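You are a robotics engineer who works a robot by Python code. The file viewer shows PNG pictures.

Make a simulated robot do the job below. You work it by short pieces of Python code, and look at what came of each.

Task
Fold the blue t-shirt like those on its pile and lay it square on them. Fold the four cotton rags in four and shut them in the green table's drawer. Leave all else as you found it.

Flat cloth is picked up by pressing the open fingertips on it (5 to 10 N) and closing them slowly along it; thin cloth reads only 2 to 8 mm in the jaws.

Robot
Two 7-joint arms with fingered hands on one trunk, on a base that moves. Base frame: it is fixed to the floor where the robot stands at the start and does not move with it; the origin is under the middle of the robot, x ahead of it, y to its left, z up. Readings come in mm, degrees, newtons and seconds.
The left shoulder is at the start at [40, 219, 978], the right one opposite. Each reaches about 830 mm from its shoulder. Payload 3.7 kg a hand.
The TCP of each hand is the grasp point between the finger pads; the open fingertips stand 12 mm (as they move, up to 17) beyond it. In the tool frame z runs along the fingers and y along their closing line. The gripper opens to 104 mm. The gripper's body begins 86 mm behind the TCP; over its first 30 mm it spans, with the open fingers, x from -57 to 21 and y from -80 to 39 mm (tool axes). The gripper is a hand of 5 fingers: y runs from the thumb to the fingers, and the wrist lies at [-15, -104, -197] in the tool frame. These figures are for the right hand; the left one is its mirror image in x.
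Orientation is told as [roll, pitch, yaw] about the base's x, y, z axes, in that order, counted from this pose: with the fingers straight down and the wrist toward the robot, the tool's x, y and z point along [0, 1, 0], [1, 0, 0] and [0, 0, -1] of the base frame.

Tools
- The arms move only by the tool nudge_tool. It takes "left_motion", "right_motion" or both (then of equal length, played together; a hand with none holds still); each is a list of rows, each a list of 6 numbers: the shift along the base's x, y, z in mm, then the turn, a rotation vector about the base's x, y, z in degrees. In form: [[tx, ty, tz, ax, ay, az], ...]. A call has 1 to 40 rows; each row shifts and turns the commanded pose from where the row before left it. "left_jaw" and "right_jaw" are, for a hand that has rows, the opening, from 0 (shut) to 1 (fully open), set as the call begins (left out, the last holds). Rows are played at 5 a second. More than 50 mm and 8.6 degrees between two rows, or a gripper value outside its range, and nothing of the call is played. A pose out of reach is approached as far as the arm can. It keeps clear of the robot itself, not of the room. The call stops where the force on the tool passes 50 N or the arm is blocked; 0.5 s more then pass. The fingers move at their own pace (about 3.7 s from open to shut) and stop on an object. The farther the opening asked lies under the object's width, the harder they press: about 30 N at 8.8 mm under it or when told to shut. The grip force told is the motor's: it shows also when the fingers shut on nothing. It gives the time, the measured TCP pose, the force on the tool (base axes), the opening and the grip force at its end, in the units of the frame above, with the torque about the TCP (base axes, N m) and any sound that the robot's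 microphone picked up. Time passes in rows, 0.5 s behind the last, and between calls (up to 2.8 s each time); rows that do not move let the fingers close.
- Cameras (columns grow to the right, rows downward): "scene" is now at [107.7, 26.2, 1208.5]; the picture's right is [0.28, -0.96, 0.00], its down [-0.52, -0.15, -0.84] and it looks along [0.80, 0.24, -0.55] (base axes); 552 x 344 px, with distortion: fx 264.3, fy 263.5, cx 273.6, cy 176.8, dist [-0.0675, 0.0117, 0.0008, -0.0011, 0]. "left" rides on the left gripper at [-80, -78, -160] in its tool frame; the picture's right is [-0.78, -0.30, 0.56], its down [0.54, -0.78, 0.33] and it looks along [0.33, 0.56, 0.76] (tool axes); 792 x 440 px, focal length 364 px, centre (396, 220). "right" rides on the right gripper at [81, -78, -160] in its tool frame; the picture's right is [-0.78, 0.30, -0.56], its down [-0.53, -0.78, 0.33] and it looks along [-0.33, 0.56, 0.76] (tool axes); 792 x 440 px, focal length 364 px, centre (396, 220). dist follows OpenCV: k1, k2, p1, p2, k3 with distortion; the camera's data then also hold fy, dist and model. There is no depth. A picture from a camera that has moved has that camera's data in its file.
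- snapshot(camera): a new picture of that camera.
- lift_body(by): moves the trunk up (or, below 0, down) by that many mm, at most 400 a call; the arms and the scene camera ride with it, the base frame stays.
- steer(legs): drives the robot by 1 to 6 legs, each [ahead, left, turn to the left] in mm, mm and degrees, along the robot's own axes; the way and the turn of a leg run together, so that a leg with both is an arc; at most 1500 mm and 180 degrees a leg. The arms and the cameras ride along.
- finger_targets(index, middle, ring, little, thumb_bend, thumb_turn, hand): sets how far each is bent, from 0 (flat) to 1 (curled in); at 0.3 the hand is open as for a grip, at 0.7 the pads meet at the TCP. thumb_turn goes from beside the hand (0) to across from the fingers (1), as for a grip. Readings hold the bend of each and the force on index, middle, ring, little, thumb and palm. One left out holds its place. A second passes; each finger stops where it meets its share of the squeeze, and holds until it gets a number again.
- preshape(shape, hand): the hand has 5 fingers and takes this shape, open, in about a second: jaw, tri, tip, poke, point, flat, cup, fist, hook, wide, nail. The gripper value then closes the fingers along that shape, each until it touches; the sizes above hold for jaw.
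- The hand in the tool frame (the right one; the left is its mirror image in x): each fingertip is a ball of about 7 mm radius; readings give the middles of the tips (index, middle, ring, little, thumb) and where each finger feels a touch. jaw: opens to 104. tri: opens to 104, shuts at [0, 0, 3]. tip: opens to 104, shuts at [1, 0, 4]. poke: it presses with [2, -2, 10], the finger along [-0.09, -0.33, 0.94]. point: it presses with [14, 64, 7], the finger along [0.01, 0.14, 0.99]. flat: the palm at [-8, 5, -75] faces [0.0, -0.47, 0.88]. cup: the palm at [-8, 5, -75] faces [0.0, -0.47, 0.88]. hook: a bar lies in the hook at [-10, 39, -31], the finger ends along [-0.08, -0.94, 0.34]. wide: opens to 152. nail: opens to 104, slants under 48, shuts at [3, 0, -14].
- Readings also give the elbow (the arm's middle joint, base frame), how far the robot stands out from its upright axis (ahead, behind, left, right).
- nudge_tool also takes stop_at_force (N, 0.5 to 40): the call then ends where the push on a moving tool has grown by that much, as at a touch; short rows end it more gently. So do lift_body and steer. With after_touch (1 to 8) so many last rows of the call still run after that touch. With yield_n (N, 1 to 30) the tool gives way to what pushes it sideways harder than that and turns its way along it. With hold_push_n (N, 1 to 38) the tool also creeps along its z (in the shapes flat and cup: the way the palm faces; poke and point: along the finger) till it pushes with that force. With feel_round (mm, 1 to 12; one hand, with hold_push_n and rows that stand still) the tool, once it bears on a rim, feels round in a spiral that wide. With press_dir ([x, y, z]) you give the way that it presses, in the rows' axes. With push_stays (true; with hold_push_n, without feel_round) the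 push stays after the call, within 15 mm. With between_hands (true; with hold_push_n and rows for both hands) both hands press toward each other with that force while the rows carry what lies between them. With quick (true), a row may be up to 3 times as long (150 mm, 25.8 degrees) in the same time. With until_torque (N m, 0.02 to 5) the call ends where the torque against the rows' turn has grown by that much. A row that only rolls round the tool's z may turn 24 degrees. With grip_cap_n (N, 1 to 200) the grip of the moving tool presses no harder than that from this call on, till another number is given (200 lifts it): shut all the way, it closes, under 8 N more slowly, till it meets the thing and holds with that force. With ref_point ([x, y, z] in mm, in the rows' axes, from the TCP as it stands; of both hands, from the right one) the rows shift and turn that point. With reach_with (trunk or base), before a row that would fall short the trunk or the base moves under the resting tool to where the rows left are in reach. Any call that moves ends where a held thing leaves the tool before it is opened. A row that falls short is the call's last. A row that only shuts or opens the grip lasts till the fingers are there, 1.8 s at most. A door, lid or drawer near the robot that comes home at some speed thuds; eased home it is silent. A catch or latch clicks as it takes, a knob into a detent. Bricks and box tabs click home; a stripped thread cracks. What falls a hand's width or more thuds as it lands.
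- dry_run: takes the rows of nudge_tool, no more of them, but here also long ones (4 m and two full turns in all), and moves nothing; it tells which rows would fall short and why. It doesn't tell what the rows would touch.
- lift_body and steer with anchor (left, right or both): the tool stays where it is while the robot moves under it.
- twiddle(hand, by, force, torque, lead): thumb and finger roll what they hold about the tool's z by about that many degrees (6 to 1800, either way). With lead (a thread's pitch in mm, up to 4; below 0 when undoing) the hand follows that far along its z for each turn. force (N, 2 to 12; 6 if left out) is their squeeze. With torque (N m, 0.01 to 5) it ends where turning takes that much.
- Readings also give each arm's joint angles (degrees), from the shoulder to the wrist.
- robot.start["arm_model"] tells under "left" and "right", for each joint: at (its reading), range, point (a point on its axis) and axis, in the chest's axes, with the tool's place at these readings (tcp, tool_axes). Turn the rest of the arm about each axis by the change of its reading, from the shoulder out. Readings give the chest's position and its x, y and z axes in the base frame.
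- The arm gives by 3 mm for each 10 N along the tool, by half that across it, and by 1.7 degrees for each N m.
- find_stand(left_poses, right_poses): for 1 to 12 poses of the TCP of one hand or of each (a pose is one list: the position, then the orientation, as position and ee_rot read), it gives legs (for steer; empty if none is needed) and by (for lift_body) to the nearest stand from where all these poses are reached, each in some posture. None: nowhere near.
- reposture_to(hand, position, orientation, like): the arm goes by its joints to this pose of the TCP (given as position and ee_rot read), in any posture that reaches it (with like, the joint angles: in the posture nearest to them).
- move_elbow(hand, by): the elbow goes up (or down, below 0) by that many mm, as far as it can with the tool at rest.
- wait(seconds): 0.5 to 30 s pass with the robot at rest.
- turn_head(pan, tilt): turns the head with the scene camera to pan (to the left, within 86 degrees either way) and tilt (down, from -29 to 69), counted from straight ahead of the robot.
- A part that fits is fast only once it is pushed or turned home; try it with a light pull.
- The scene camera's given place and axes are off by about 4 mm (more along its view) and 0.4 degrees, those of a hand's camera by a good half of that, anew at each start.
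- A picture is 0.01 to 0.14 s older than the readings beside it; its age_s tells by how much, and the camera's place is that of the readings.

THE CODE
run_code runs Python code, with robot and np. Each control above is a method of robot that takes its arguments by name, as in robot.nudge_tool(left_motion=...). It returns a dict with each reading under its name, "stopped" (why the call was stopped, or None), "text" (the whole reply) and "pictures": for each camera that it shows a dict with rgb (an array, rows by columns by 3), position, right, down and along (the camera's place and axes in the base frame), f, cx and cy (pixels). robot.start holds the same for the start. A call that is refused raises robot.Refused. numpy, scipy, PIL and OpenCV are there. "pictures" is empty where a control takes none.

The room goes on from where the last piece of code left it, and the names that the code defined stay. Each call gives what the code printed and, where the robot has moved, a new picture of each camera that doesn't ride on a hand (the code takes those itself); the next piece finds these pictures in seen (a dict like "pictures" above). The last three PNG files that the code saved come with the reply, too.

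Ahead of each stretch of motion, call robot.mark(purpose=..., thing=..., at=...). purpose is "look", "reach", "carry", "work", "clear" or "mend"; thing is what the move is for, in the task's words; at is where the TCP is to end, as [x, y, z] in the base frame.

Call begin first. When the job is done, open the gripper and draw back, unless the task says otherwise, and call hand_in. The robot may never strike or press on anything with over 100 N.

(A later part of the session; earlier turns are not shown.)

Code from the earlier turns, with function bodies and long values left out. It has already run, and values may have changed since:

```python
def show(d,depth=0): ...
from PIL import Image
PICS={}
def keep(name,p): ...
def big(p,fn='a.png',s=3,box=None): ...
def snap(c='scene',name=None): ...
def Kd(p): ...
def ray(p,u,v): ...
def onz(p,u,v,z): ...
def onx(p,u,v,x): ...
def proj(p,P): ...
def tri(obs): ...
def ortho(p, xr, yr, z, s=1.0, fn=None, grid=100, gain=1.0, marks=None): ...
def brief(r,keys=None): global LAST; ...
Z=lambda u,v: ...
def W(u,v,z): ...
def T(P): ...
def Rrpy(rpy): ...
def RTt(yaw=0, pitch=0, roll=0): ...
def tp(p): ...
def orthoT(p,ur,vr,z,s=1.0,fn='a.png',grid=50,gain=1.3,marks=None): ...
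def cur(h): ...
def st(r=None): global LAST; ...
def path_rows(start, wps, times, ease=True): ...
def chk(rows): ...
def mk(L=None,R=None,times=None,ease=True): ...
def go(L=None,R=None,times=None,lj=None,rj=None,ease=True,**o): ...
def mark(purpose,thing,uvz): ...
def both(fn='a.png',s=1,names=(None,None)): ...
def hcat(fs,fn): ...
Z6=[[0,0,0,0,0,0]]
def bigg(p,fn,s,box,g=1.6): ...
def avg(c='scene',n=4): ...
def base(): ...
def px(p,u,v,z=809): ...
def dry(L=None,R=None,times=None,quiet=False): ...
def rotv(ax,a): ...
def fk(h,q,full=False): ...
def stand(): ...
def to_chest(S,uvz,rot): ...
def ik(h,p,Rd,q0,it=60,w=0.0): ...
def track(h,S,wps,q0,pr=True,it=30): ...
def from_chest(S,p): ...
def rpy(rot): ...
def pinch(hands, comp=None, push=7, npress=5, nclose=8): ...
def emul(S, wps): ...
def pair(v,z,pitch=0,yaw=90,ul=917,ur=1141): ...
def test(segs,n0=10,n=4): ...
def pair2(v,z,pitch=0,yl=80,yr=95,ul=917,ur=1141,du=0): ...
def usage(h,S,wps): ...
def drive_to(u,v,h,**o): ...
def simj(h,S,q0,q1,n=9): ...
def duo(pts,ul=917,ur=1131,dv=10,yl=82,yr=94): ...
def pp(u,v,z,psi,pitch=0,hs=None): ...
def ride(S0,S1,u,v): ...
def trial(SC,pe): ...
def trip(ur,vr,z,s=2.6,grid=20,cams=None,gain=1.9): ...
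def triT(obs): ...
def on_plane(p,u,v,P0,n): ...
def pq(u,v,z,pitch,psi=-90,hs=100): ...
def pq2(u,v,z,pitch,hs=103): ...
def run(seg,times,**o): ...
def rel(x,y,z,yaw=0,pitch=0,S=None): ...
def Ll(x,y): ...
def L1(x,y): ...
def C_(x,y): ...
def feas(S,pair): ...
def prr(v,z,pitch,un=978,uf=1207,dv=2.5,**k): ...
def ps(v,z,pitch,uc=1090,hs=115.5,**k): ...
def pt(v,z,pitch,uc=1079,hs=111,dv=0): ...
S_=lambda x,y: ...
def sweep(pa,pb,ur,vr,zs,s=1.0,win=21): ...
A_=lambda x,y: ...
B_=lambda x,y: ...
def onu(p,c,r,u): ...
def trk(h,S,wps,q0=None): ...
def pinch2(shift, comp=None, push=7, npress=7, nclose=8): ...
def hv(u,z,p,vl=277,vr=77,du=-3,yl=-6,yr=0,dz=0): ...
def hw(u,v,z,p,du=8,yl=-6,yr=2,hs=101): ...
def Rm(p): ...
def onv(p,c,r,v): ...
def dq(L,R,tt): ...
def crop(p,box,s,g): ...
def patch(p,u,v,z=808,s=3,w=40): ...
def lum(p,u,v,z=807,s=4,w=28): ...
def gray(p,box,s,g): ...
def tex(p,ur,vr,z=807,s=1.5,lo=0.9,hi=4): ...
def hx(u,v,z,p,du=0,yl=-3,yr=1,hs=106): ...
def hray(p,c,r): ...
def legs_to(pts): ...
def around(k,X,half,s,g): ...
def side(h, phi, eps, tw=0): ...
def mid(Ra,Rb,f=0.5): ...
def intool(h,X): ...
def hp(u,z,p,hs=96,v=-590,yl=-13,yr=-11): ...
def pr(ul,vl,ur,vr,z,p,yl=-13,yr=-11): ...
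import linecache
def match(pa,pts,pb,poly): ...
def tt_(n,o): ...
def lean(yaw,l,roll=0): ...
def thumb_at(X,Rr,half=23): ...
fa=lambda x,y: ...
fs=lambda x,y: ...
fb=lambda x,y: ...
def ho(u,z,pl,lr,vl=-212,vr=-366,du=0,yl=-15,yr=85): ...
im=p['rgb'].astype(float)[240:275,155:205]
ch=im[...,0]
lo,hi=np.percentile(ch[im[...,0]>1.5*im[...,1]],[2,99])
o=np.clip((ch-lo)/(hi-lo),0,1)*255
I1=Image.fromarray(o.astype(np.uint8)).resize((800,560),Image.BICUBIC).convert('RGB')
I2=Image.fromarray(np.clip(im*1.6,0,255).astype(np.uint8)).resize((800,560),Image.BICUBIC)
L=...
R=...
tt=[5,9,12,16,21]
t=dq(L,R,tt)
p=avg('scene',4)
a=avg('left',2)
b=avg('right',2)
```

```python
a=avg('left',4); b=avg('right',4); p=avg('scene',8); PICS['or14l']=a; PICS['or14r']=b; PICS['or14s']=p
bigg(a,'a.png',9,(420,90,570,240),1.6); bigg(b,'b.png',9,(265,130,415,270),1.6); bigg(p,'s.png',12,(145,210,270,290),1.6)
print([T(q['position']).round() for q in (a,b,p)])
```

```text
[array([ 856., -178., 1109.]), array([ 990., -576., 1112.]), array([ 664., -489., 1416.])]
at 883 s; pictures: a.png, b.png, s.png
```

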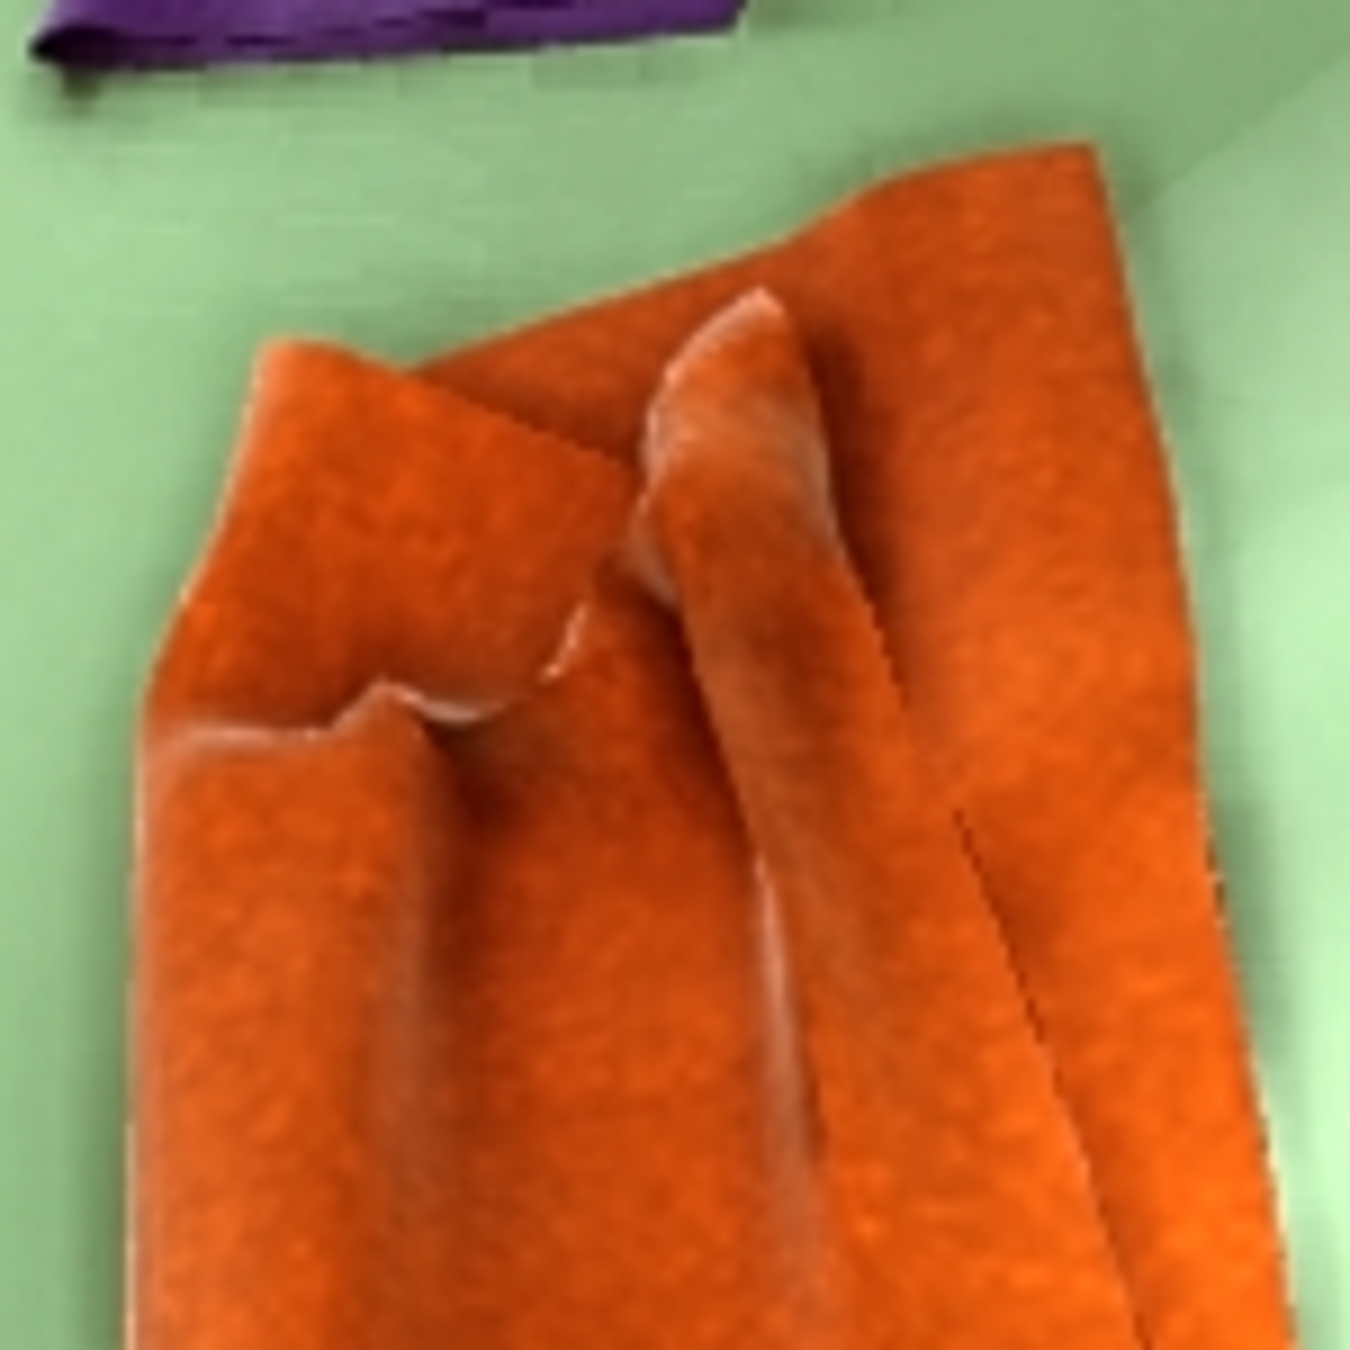

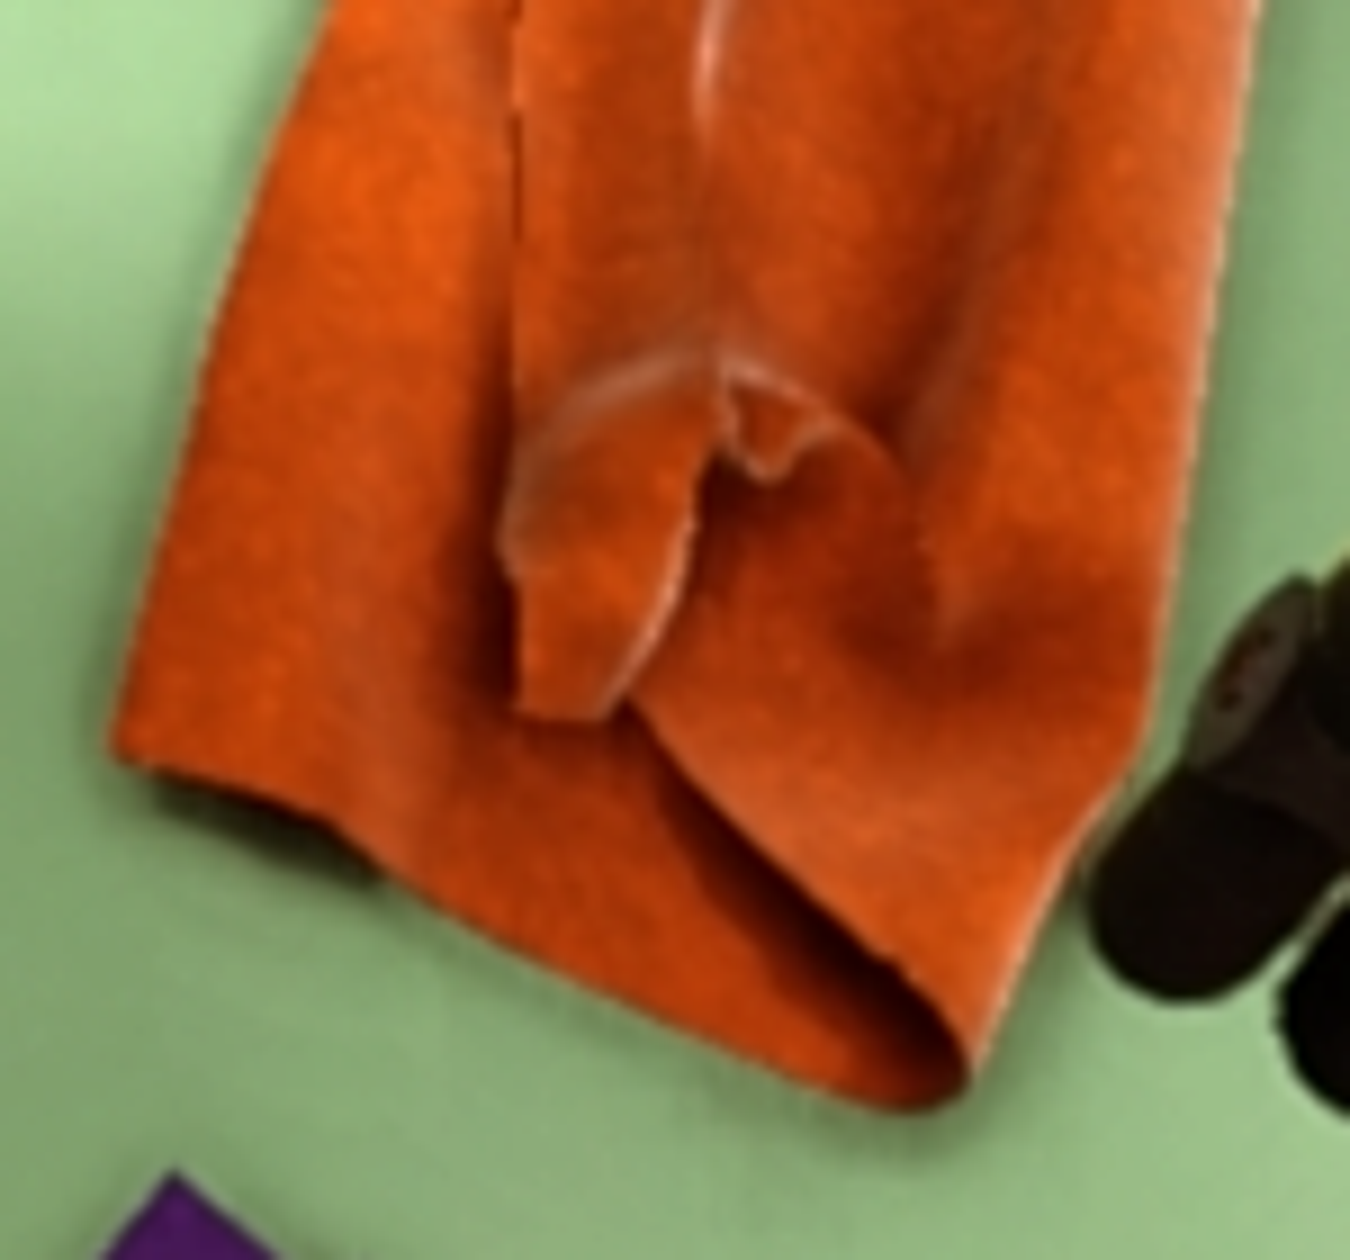

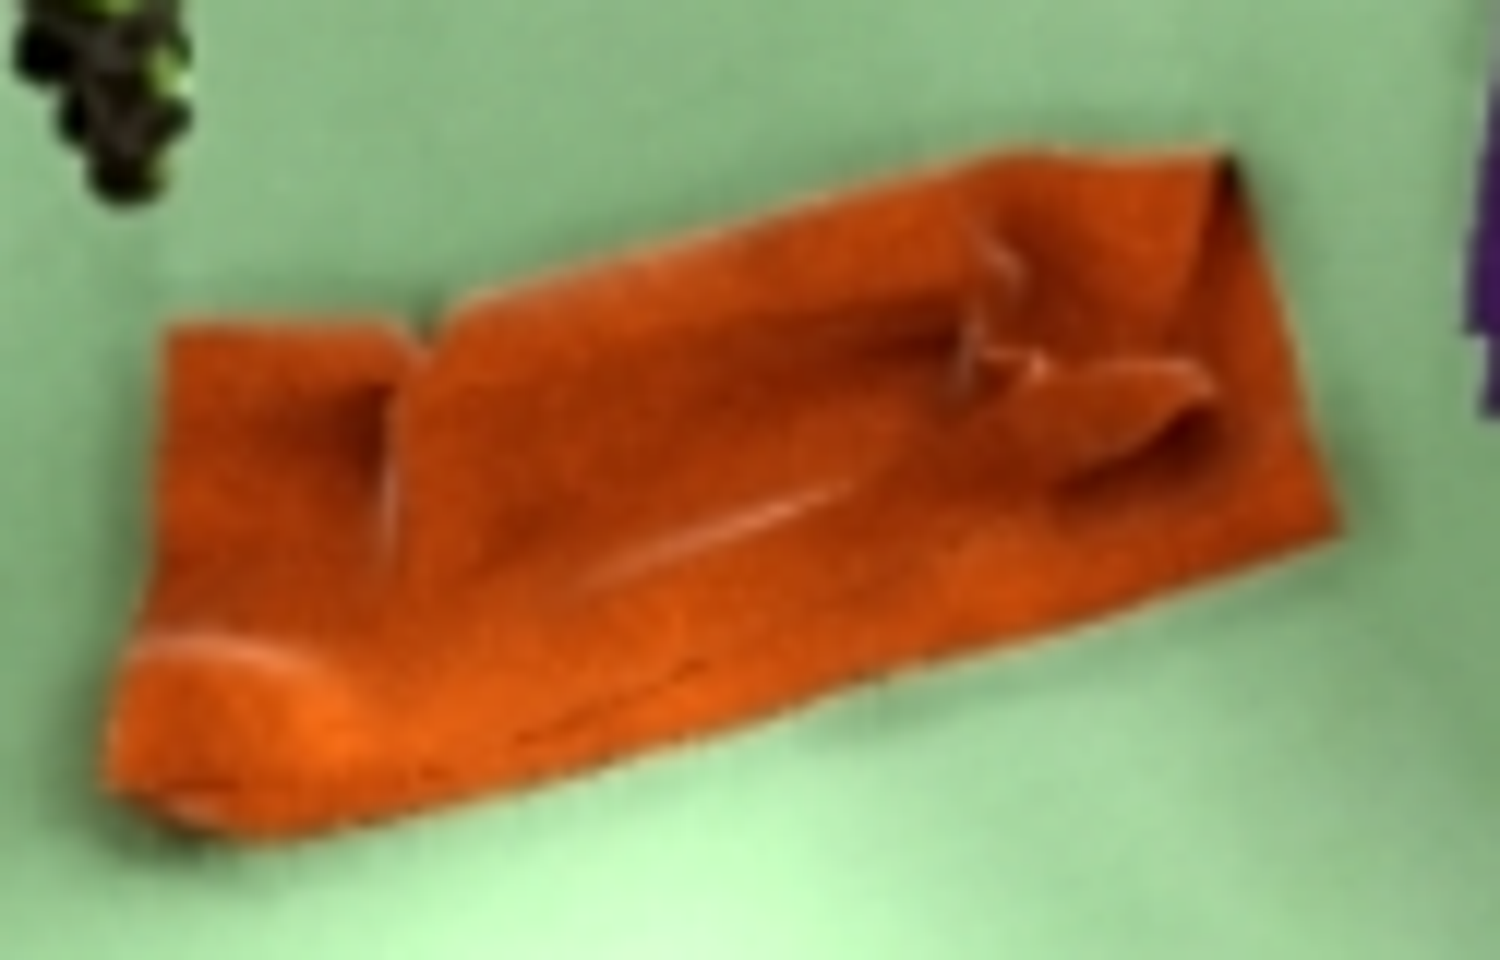

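```python
fa=lambda x,y:(420+x/9,90+y/9); fb=lambda x,y:(265+x/9,130+y/9); fs=lambda x,y:(145+x/12,210+y/12)
def t3(n,o):
    X,e=triT(o); print(n,X,np.round(e,1).tolist()); return X
t3('low corner',[(a,*fa(1093,143)),(b,*fb(112,750)),(p,*fs(1345,540))])
t3('tip a',[(a,*fa(762,290)),(b,*fb(600,718)),(p,*fs(1200,368))])
t3('tip b',[(b,*fb(520,712)),(p,*fs(1218,398))])
t3('tip b2',[(a,*fa(795,315)),(b,*fb(520,712))])
t3('ridge root',[(a,*fa(648,480)),(b,*fb(712,440)),(p,*fs(1042,365))])
t3('near edge kink',[(a,*fa(840,545)),(b,*fb(515,420))])
t3('fold end top',[(a,*fa(270,343)),(b,*fb(975,1075)),(p,*fs(1218,152))])
t3('fold kink',[(a,*fa(145,700)),(b,*fb(1140,750)),(p,*fs(1020,148))])
t3('pleat peak',[(a,*fa(385,685)),(p,*fs(1010,270))])
trip((920,1160),(-440,-130),815,s=2.5,cams=[a,b],gain=1.5)
```

```text
low corner [1023. -419.  813.] [[-4.7, -1.4], [-4.8, 0.6], [-1.2, 0.7]]
tip a [1052. -387.  831.] [[-9.5, -0.9], [-7.1, -2.2], [-0.3, 1.1]]
tip b [1050. -391.  830.] [[-2.1, 0.1], [-0.4, -0.6]]
tip b2 [1047. -388.  823.] [[-6.1, 0.2], [-6.2, -2.2]]
ridge root [1044. -356.  840.] [[-4.4, -0.6], [-2.1, -0.8], [-0.1, 0.8]]
near edge kink [1030. -359.  821.] [[-3.4, 0.1], [-3.1, -1.2]]
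fold end top [1113. -383.  830.] [[-4.4, -0.7], [-3.6, -0.8], [-0.1, 0.5]]
fold kink [1110. -334.  829.] [[-3.8, -2.3], [-3.2, 1.2], [-1.2, 0.7]]
pleat peak [1080. -340.  821.] [[-2.8, -0.8], [-0.0, 1.2]]
at 883 s; pictures: a.png
```

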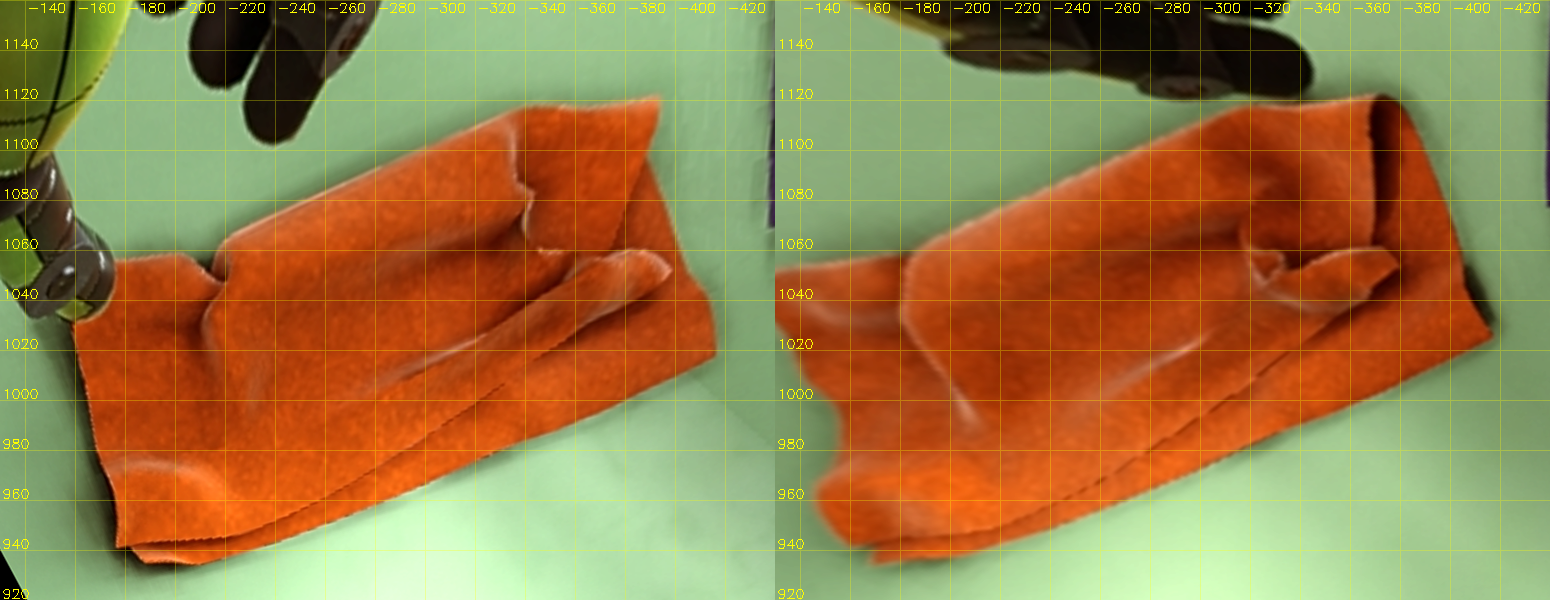

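```python
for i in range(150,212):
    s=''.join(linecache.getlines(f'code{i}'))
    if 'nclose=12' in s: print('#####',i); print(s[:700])
Lp=(1025,-282); RLp=RTt(-69,0)
L=[((1012,-255,900),RTt(-62,-2)),((Lp[0],Lp[1],850),RLp),((Lp[0],Lp[1],830),RLp)]
R=[((1066,-450,935),RTt(60,0,-4)),((1052,-400,895),RTt(22,0)),((1047,-386,868),RTt(12,0))]
tt=[6,12,15]
print(dq(L+[((Lp[0],Lp[1],818),RLp)]*2,R+[((1047,-384,826),RTt(12,0)),((1014,-413,824),RTt(-18,0))],tt+[19,25]))
```

```text
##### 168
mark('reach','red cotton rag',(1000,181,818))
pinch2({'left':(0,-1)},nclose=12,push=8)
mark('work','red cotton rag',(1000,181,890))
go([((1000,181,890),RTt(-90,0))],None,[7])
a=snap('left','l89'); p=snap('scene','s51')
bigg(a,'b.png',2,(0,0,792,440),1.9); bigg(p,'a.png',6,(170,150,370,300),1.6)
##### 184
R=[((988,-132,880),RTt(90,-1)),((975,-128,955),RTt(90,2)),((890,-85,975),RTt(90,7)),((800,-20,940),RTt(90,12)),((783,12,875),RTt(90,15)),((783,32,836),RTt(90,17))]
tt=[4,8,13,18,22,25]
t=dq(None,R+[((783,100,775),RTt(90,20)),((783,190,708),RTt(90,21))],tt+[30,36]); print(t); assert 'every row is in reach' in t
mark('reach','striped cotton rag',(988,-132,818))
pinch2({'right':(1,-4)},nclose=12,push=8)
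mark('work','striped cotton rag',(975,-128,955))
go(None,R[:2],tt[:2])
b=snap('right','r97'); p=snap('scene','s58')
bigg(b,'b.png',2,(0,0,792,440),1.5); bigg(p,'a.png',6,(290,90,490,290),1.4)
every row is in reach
at 883 s; pictures: scene
```

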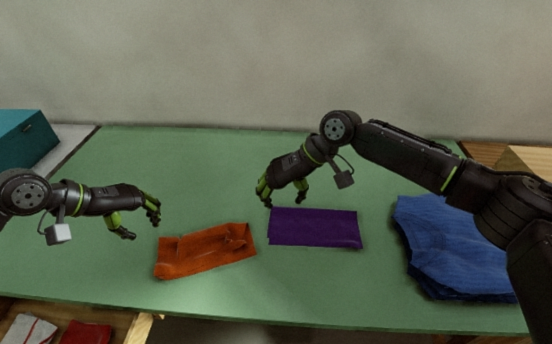

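```python
Lp=(1023,-283); RLp=RTt(-70,0)
L=[((1010,-255,900),RTt(-62,-2)),((Lp[0],Lp[1],850),RLp),((Lp[0],Lp[1],829),RLp)]
mark('mend','orange cotton rag',(1047,-384,826))
r=go(L,R,tt,lj=0.5,rj=0.3)
r=robot.nudge_tool(left_motion=Z6*6,hold_push_n=5); st(r)
a=avg('left',2); b=avg('right',3); p=avg('scene',3); PICS['or15l']=a; PICS['or15r']=b; PICS['or15s']=p
bigg(a,'a.png',3,(280,100,700,440),1.9); bigg(b,'b.png',4,(160,140,520,440),1.9); bigg(p,'s.png',8,(130,170,300,300),1.6)
```

```text
t=886.7 stopped=None base(u,v,h)=[ 557. -496.],0.1 chestz=1199.8
  left: [1022.4 -283.8  829.4] rot [  0.1  -0.1 -70. ] F [0.2, 0.5, -0.4] w 49.2 g 0.0 ff [0.0, 0.1, 0.0, 0.1, 0.0, 0.0] elbow [ 733.  -56. 1019.]
  right: [1046.4 -387.   867.5] rot [-0.2 -0.1 12. ] F [0.6, 0.7, -0.1] w 29.2 g 0.1 ff [0.0, 0.0, 0.0, 0.1, 0.0, 0.0] elbow [ 900. -712. 1102.]
  >> left joints allow a turn about the tool's z of: [140.0, -110.0]
  >> right joints allow a turn about the tool's z of: [60.0, -120.0]
t=888.2 stopped=None base(u,v,h)=[ 557. -496.],0.1 chestz=1199.8
  left: [1022.7 -284.1  816.3] rot [  0.1  -0.2 -70. ] F [-0.3, 0.5, 1.9] w 49.2 g 0.1 ff [0.0, 0.0, 0.0, 0.1, 0.1, 0.1] elbow [ 732.  -59. 1015.]
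  right: [1046.5 -386.8  867.8] rot [-0.2 -0.1 12. ] F [0.6, 0.8, 0.2] w 29.2 g 0.0 ff [0.1, 0.0, 0.1, 0.0, 0.1, 0.0] elbow [ 900. -712. 1102.]
  >> left joints allow a turn about the tool's z of: [140.0, -110.0]
at 888 s; pictures: scene, a.png, b.png, s.png
```

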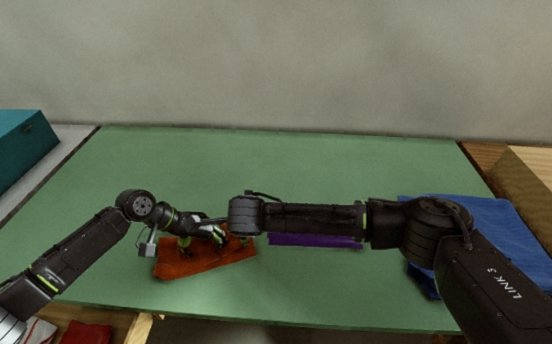

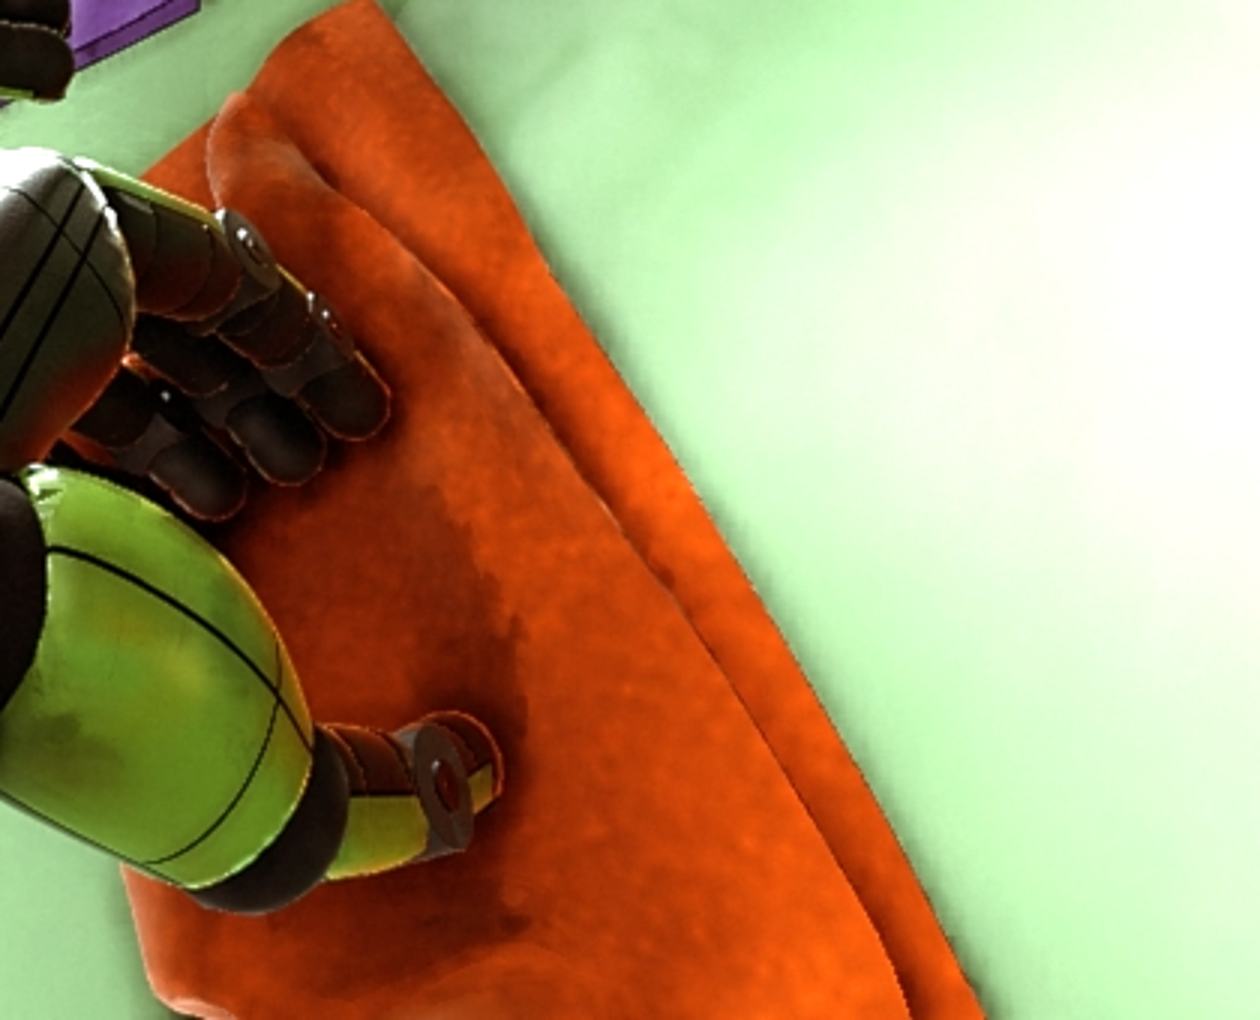

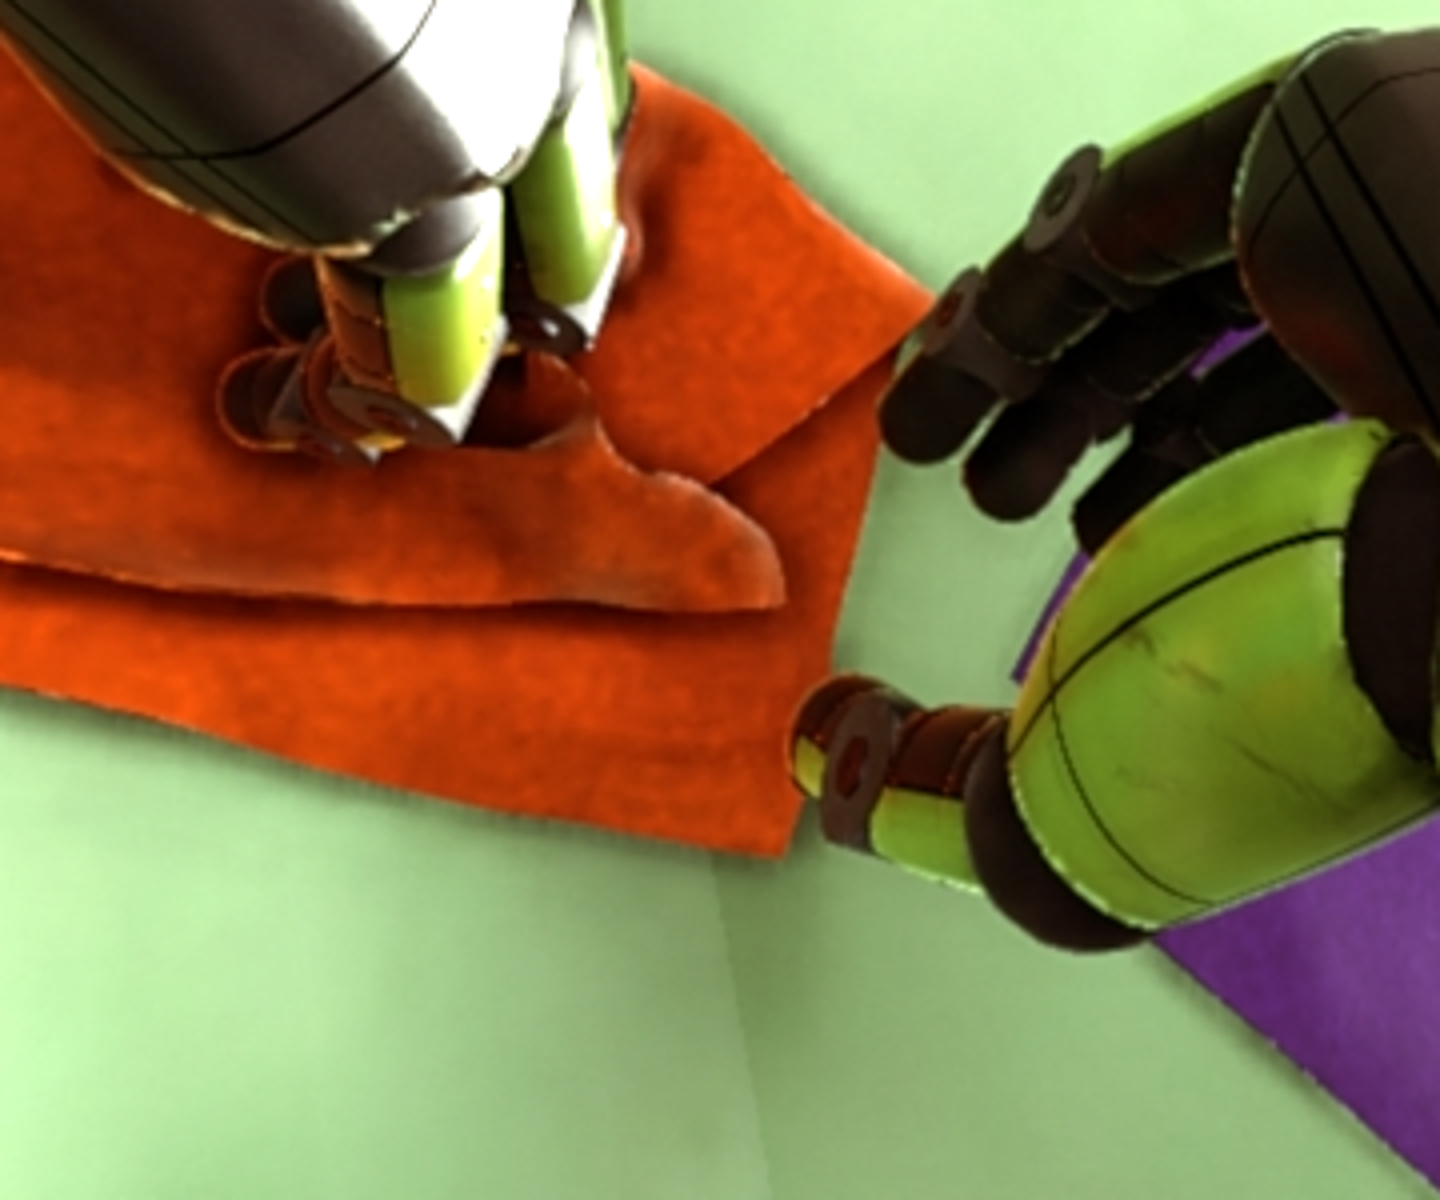

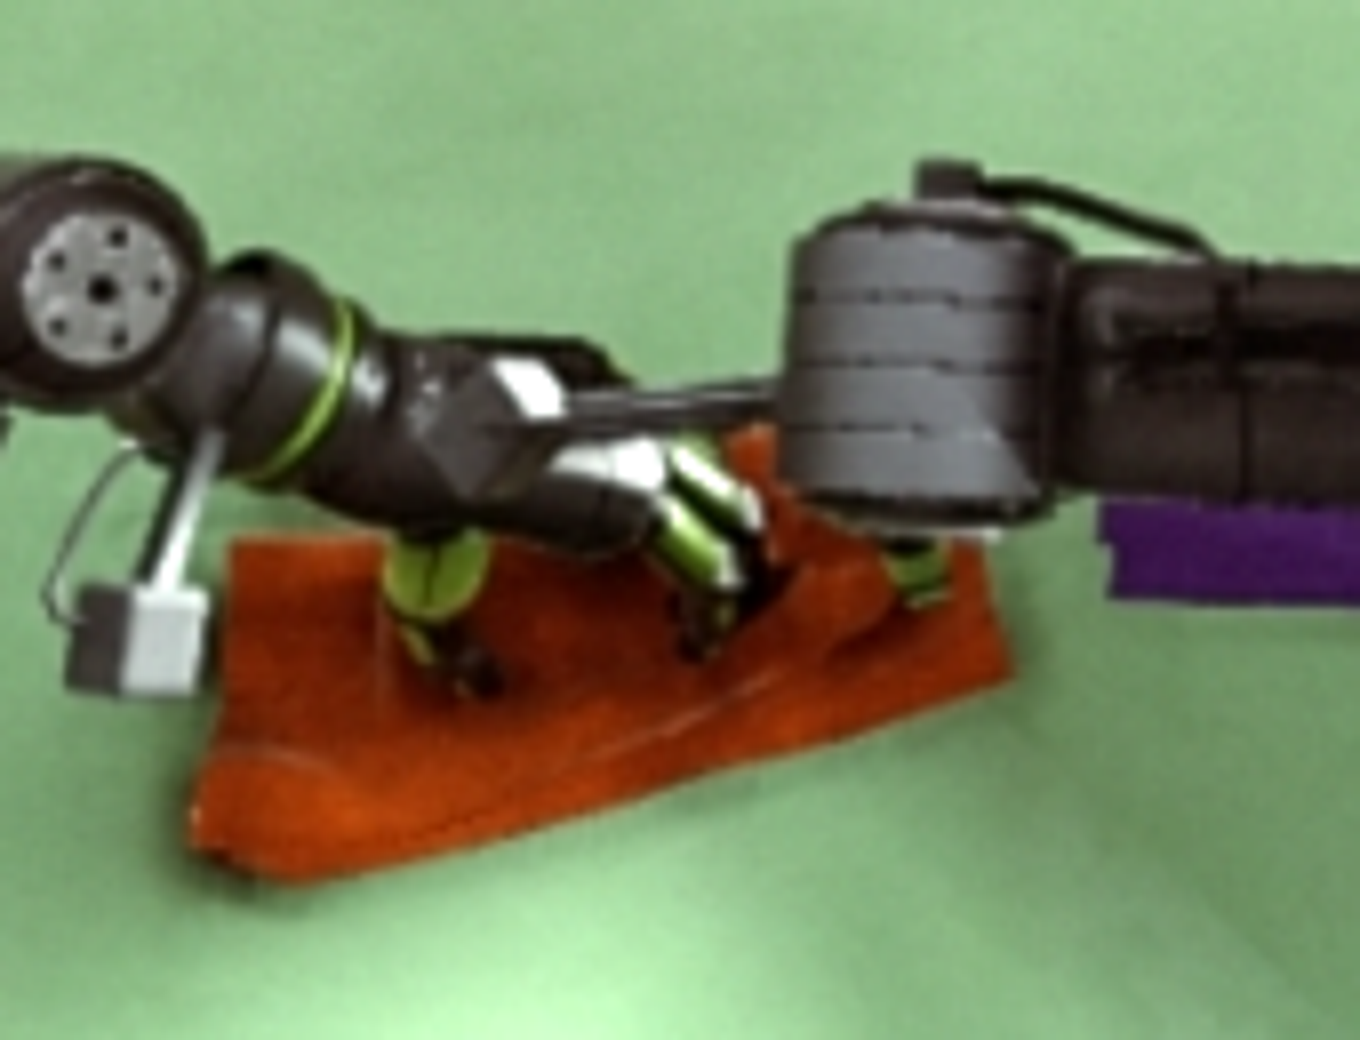

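```python
fb=lambda x,y:(160+x/4,140+y/4); fa=lambda x,y:(280+x/3,100+y/3)
t3('tip r+r',[(b,*fb(785,605)),(PICS['or14r'],322.8,209.1)])
t3('tip r+l',[(b,*fb(785,605)),(a,*fa(247,93))])
t3('low r+r',[(b,*fb(783,857)),(PICS['or14r'],265+112/9,130+750/9)])
t3('low r+l',[(b,*fb(783,857)),(a,*fa(368,-5))])
for z in (809,820,830): print(z,px(b,*fb(785,605),z),px(b,*fb(783,857),z),px(b,*fb(740,510),z),px(b,*fb(640,608),z))
```

```text
tip r+r [1052. -387.  825.] [[0.1, -0.2], [-0.1, -0.1]]
tip r+l [1048. -388.  826.] [[-1.9, 6.3], [-5.3, 3.0]]
low r+r [1027. -414.  810.] [[-0.2, 0.5], [0.4, 0.2]]
low r+l [1024. -415.  811.] [[-1.3, 4.8], [-3.6, 2.4]]
809 [1060.3 -391.7  809. ] [1027.6 -414.6  809. ] [1067.8 -375.7  809. ] [1043.2 -372.   809. ]
820 [1054.8 -388.3  820. ] [1023.8 -410.1  820. ] [1062.  -373.1  820. ] [1038.6 -369.6  820. ]
830 [1049.9 -385.2  830. ] [1020.4 -406.   830. ] [1056.7 -370.7  830. ] [1034.4 -367.4  830. ]
at 888 s; pictures: none, as the robot has not moved
```

```python
R=[((1049,-380,836),RTt(12,0)),((1049,-380,823),RTt(12,0))]
t=dq(None,R+[((1018,-408,824),RTt(-15,0))],[3,6,12]); print(t); assert 'every row' in t
r=go(None,R,[3,6])
r=robot.nudge_tool(right_motion=Z6*3,right_jaw=0); st(r)
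b=snap('right'); bigg(b,'a.png',4,(160,140,520,440),1.9)
if r['right_grasp_force']>20:
    mark('mend','orange cotton rag',(1020,-408,824))
    r=go(None,[((1020,-408,824),RTt(-15,0))],[8],stop_at_force=6)
b=avg('right',2); bigg(b,'b.png',4,(160,140,520,440),1.9)
a=avg('left',2); bigg(a,'c.png',4,(280,60,600,300),1.9)
```

```text
every row is in reach
t=889.8 stopped=None base(u,v,h)=[ 557. -496.],0.1 chestz=1199.9
  left: [1022.7 -283.8  816.3] rot [  0.1  -0.2 -70. ] F [-0.1, 0.6, 2.3] w 52.0 g 0.1 ff [0.0, 0.0, 0.1, 0.0, 0.0, 0.0] elbow [ 732.  -59. 1015.]
  right: [1049.3 -379.9  822.7] rot [-0.2 -0.1 12. ] F [0.6, 0.8, 0.2] w 29.2 g 0.0 ff [0.0, 0.0, 0.1, 0.0, 0.0, 0.0] elbow [ 892. -699. 1081.]
  >> right joints allow a turn about the tool's z of: [50.0, -50.0]
t=892.2 stopped=None base(u,v,h)=[ 557. -496.],0.1 chestz=1199.9
  left: [1022.5 -283.9  816.7] rot [  0.   -0.3 -70. ] F [-0.8, 0.7, 2.8] w 51.2 g 0.2 ff [0.1, 0.1, 0.0, 0.0, 0.0, 0.0] elbow [ 732.  -59. 1015.]
  right: [1049.3 -380.   822.8] rot [-0.2 -0.1 12. ] F [0.6, 0.9, 0.4] w 0.0 g 29.9 ff [0.0, 0.1, 0.0, 0.0, 0.0, 0.0] elbow [ 892. -699. 1081.]
  >> right joints allow a turn about the tool's z of: [50.0, -50.0]
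t=894.5 stopped=None base(u,v,h)=[ 557. -496.],0.1 chestz=1198.7
  left: [1022.7 -284.4  816.9] rot [  0.   -0.4 -70. ] F [0.2, -0.5, 2.7] w 52.8 g 0.0 ff [0.0, 0.1, 0.1, 0.0, 0.1, 0.1] elbow [ 732.  -59. 1014.]
  right: [1019.6 -407.7  824.1] rot [  0.3   0.1 -14.9] F [0.8, 2.5, -0.4] w 0.0 g 30.0 ff [0.0, 0.1, 0.0, 0.1, 0.0, 0.0] elbow [ 883. -687. 1063.]
  >> right joints allow a turn about the tool's z of: [50.0, -80.0]
at 895 s; pictures: scene, a.png, b.png, c.png
```

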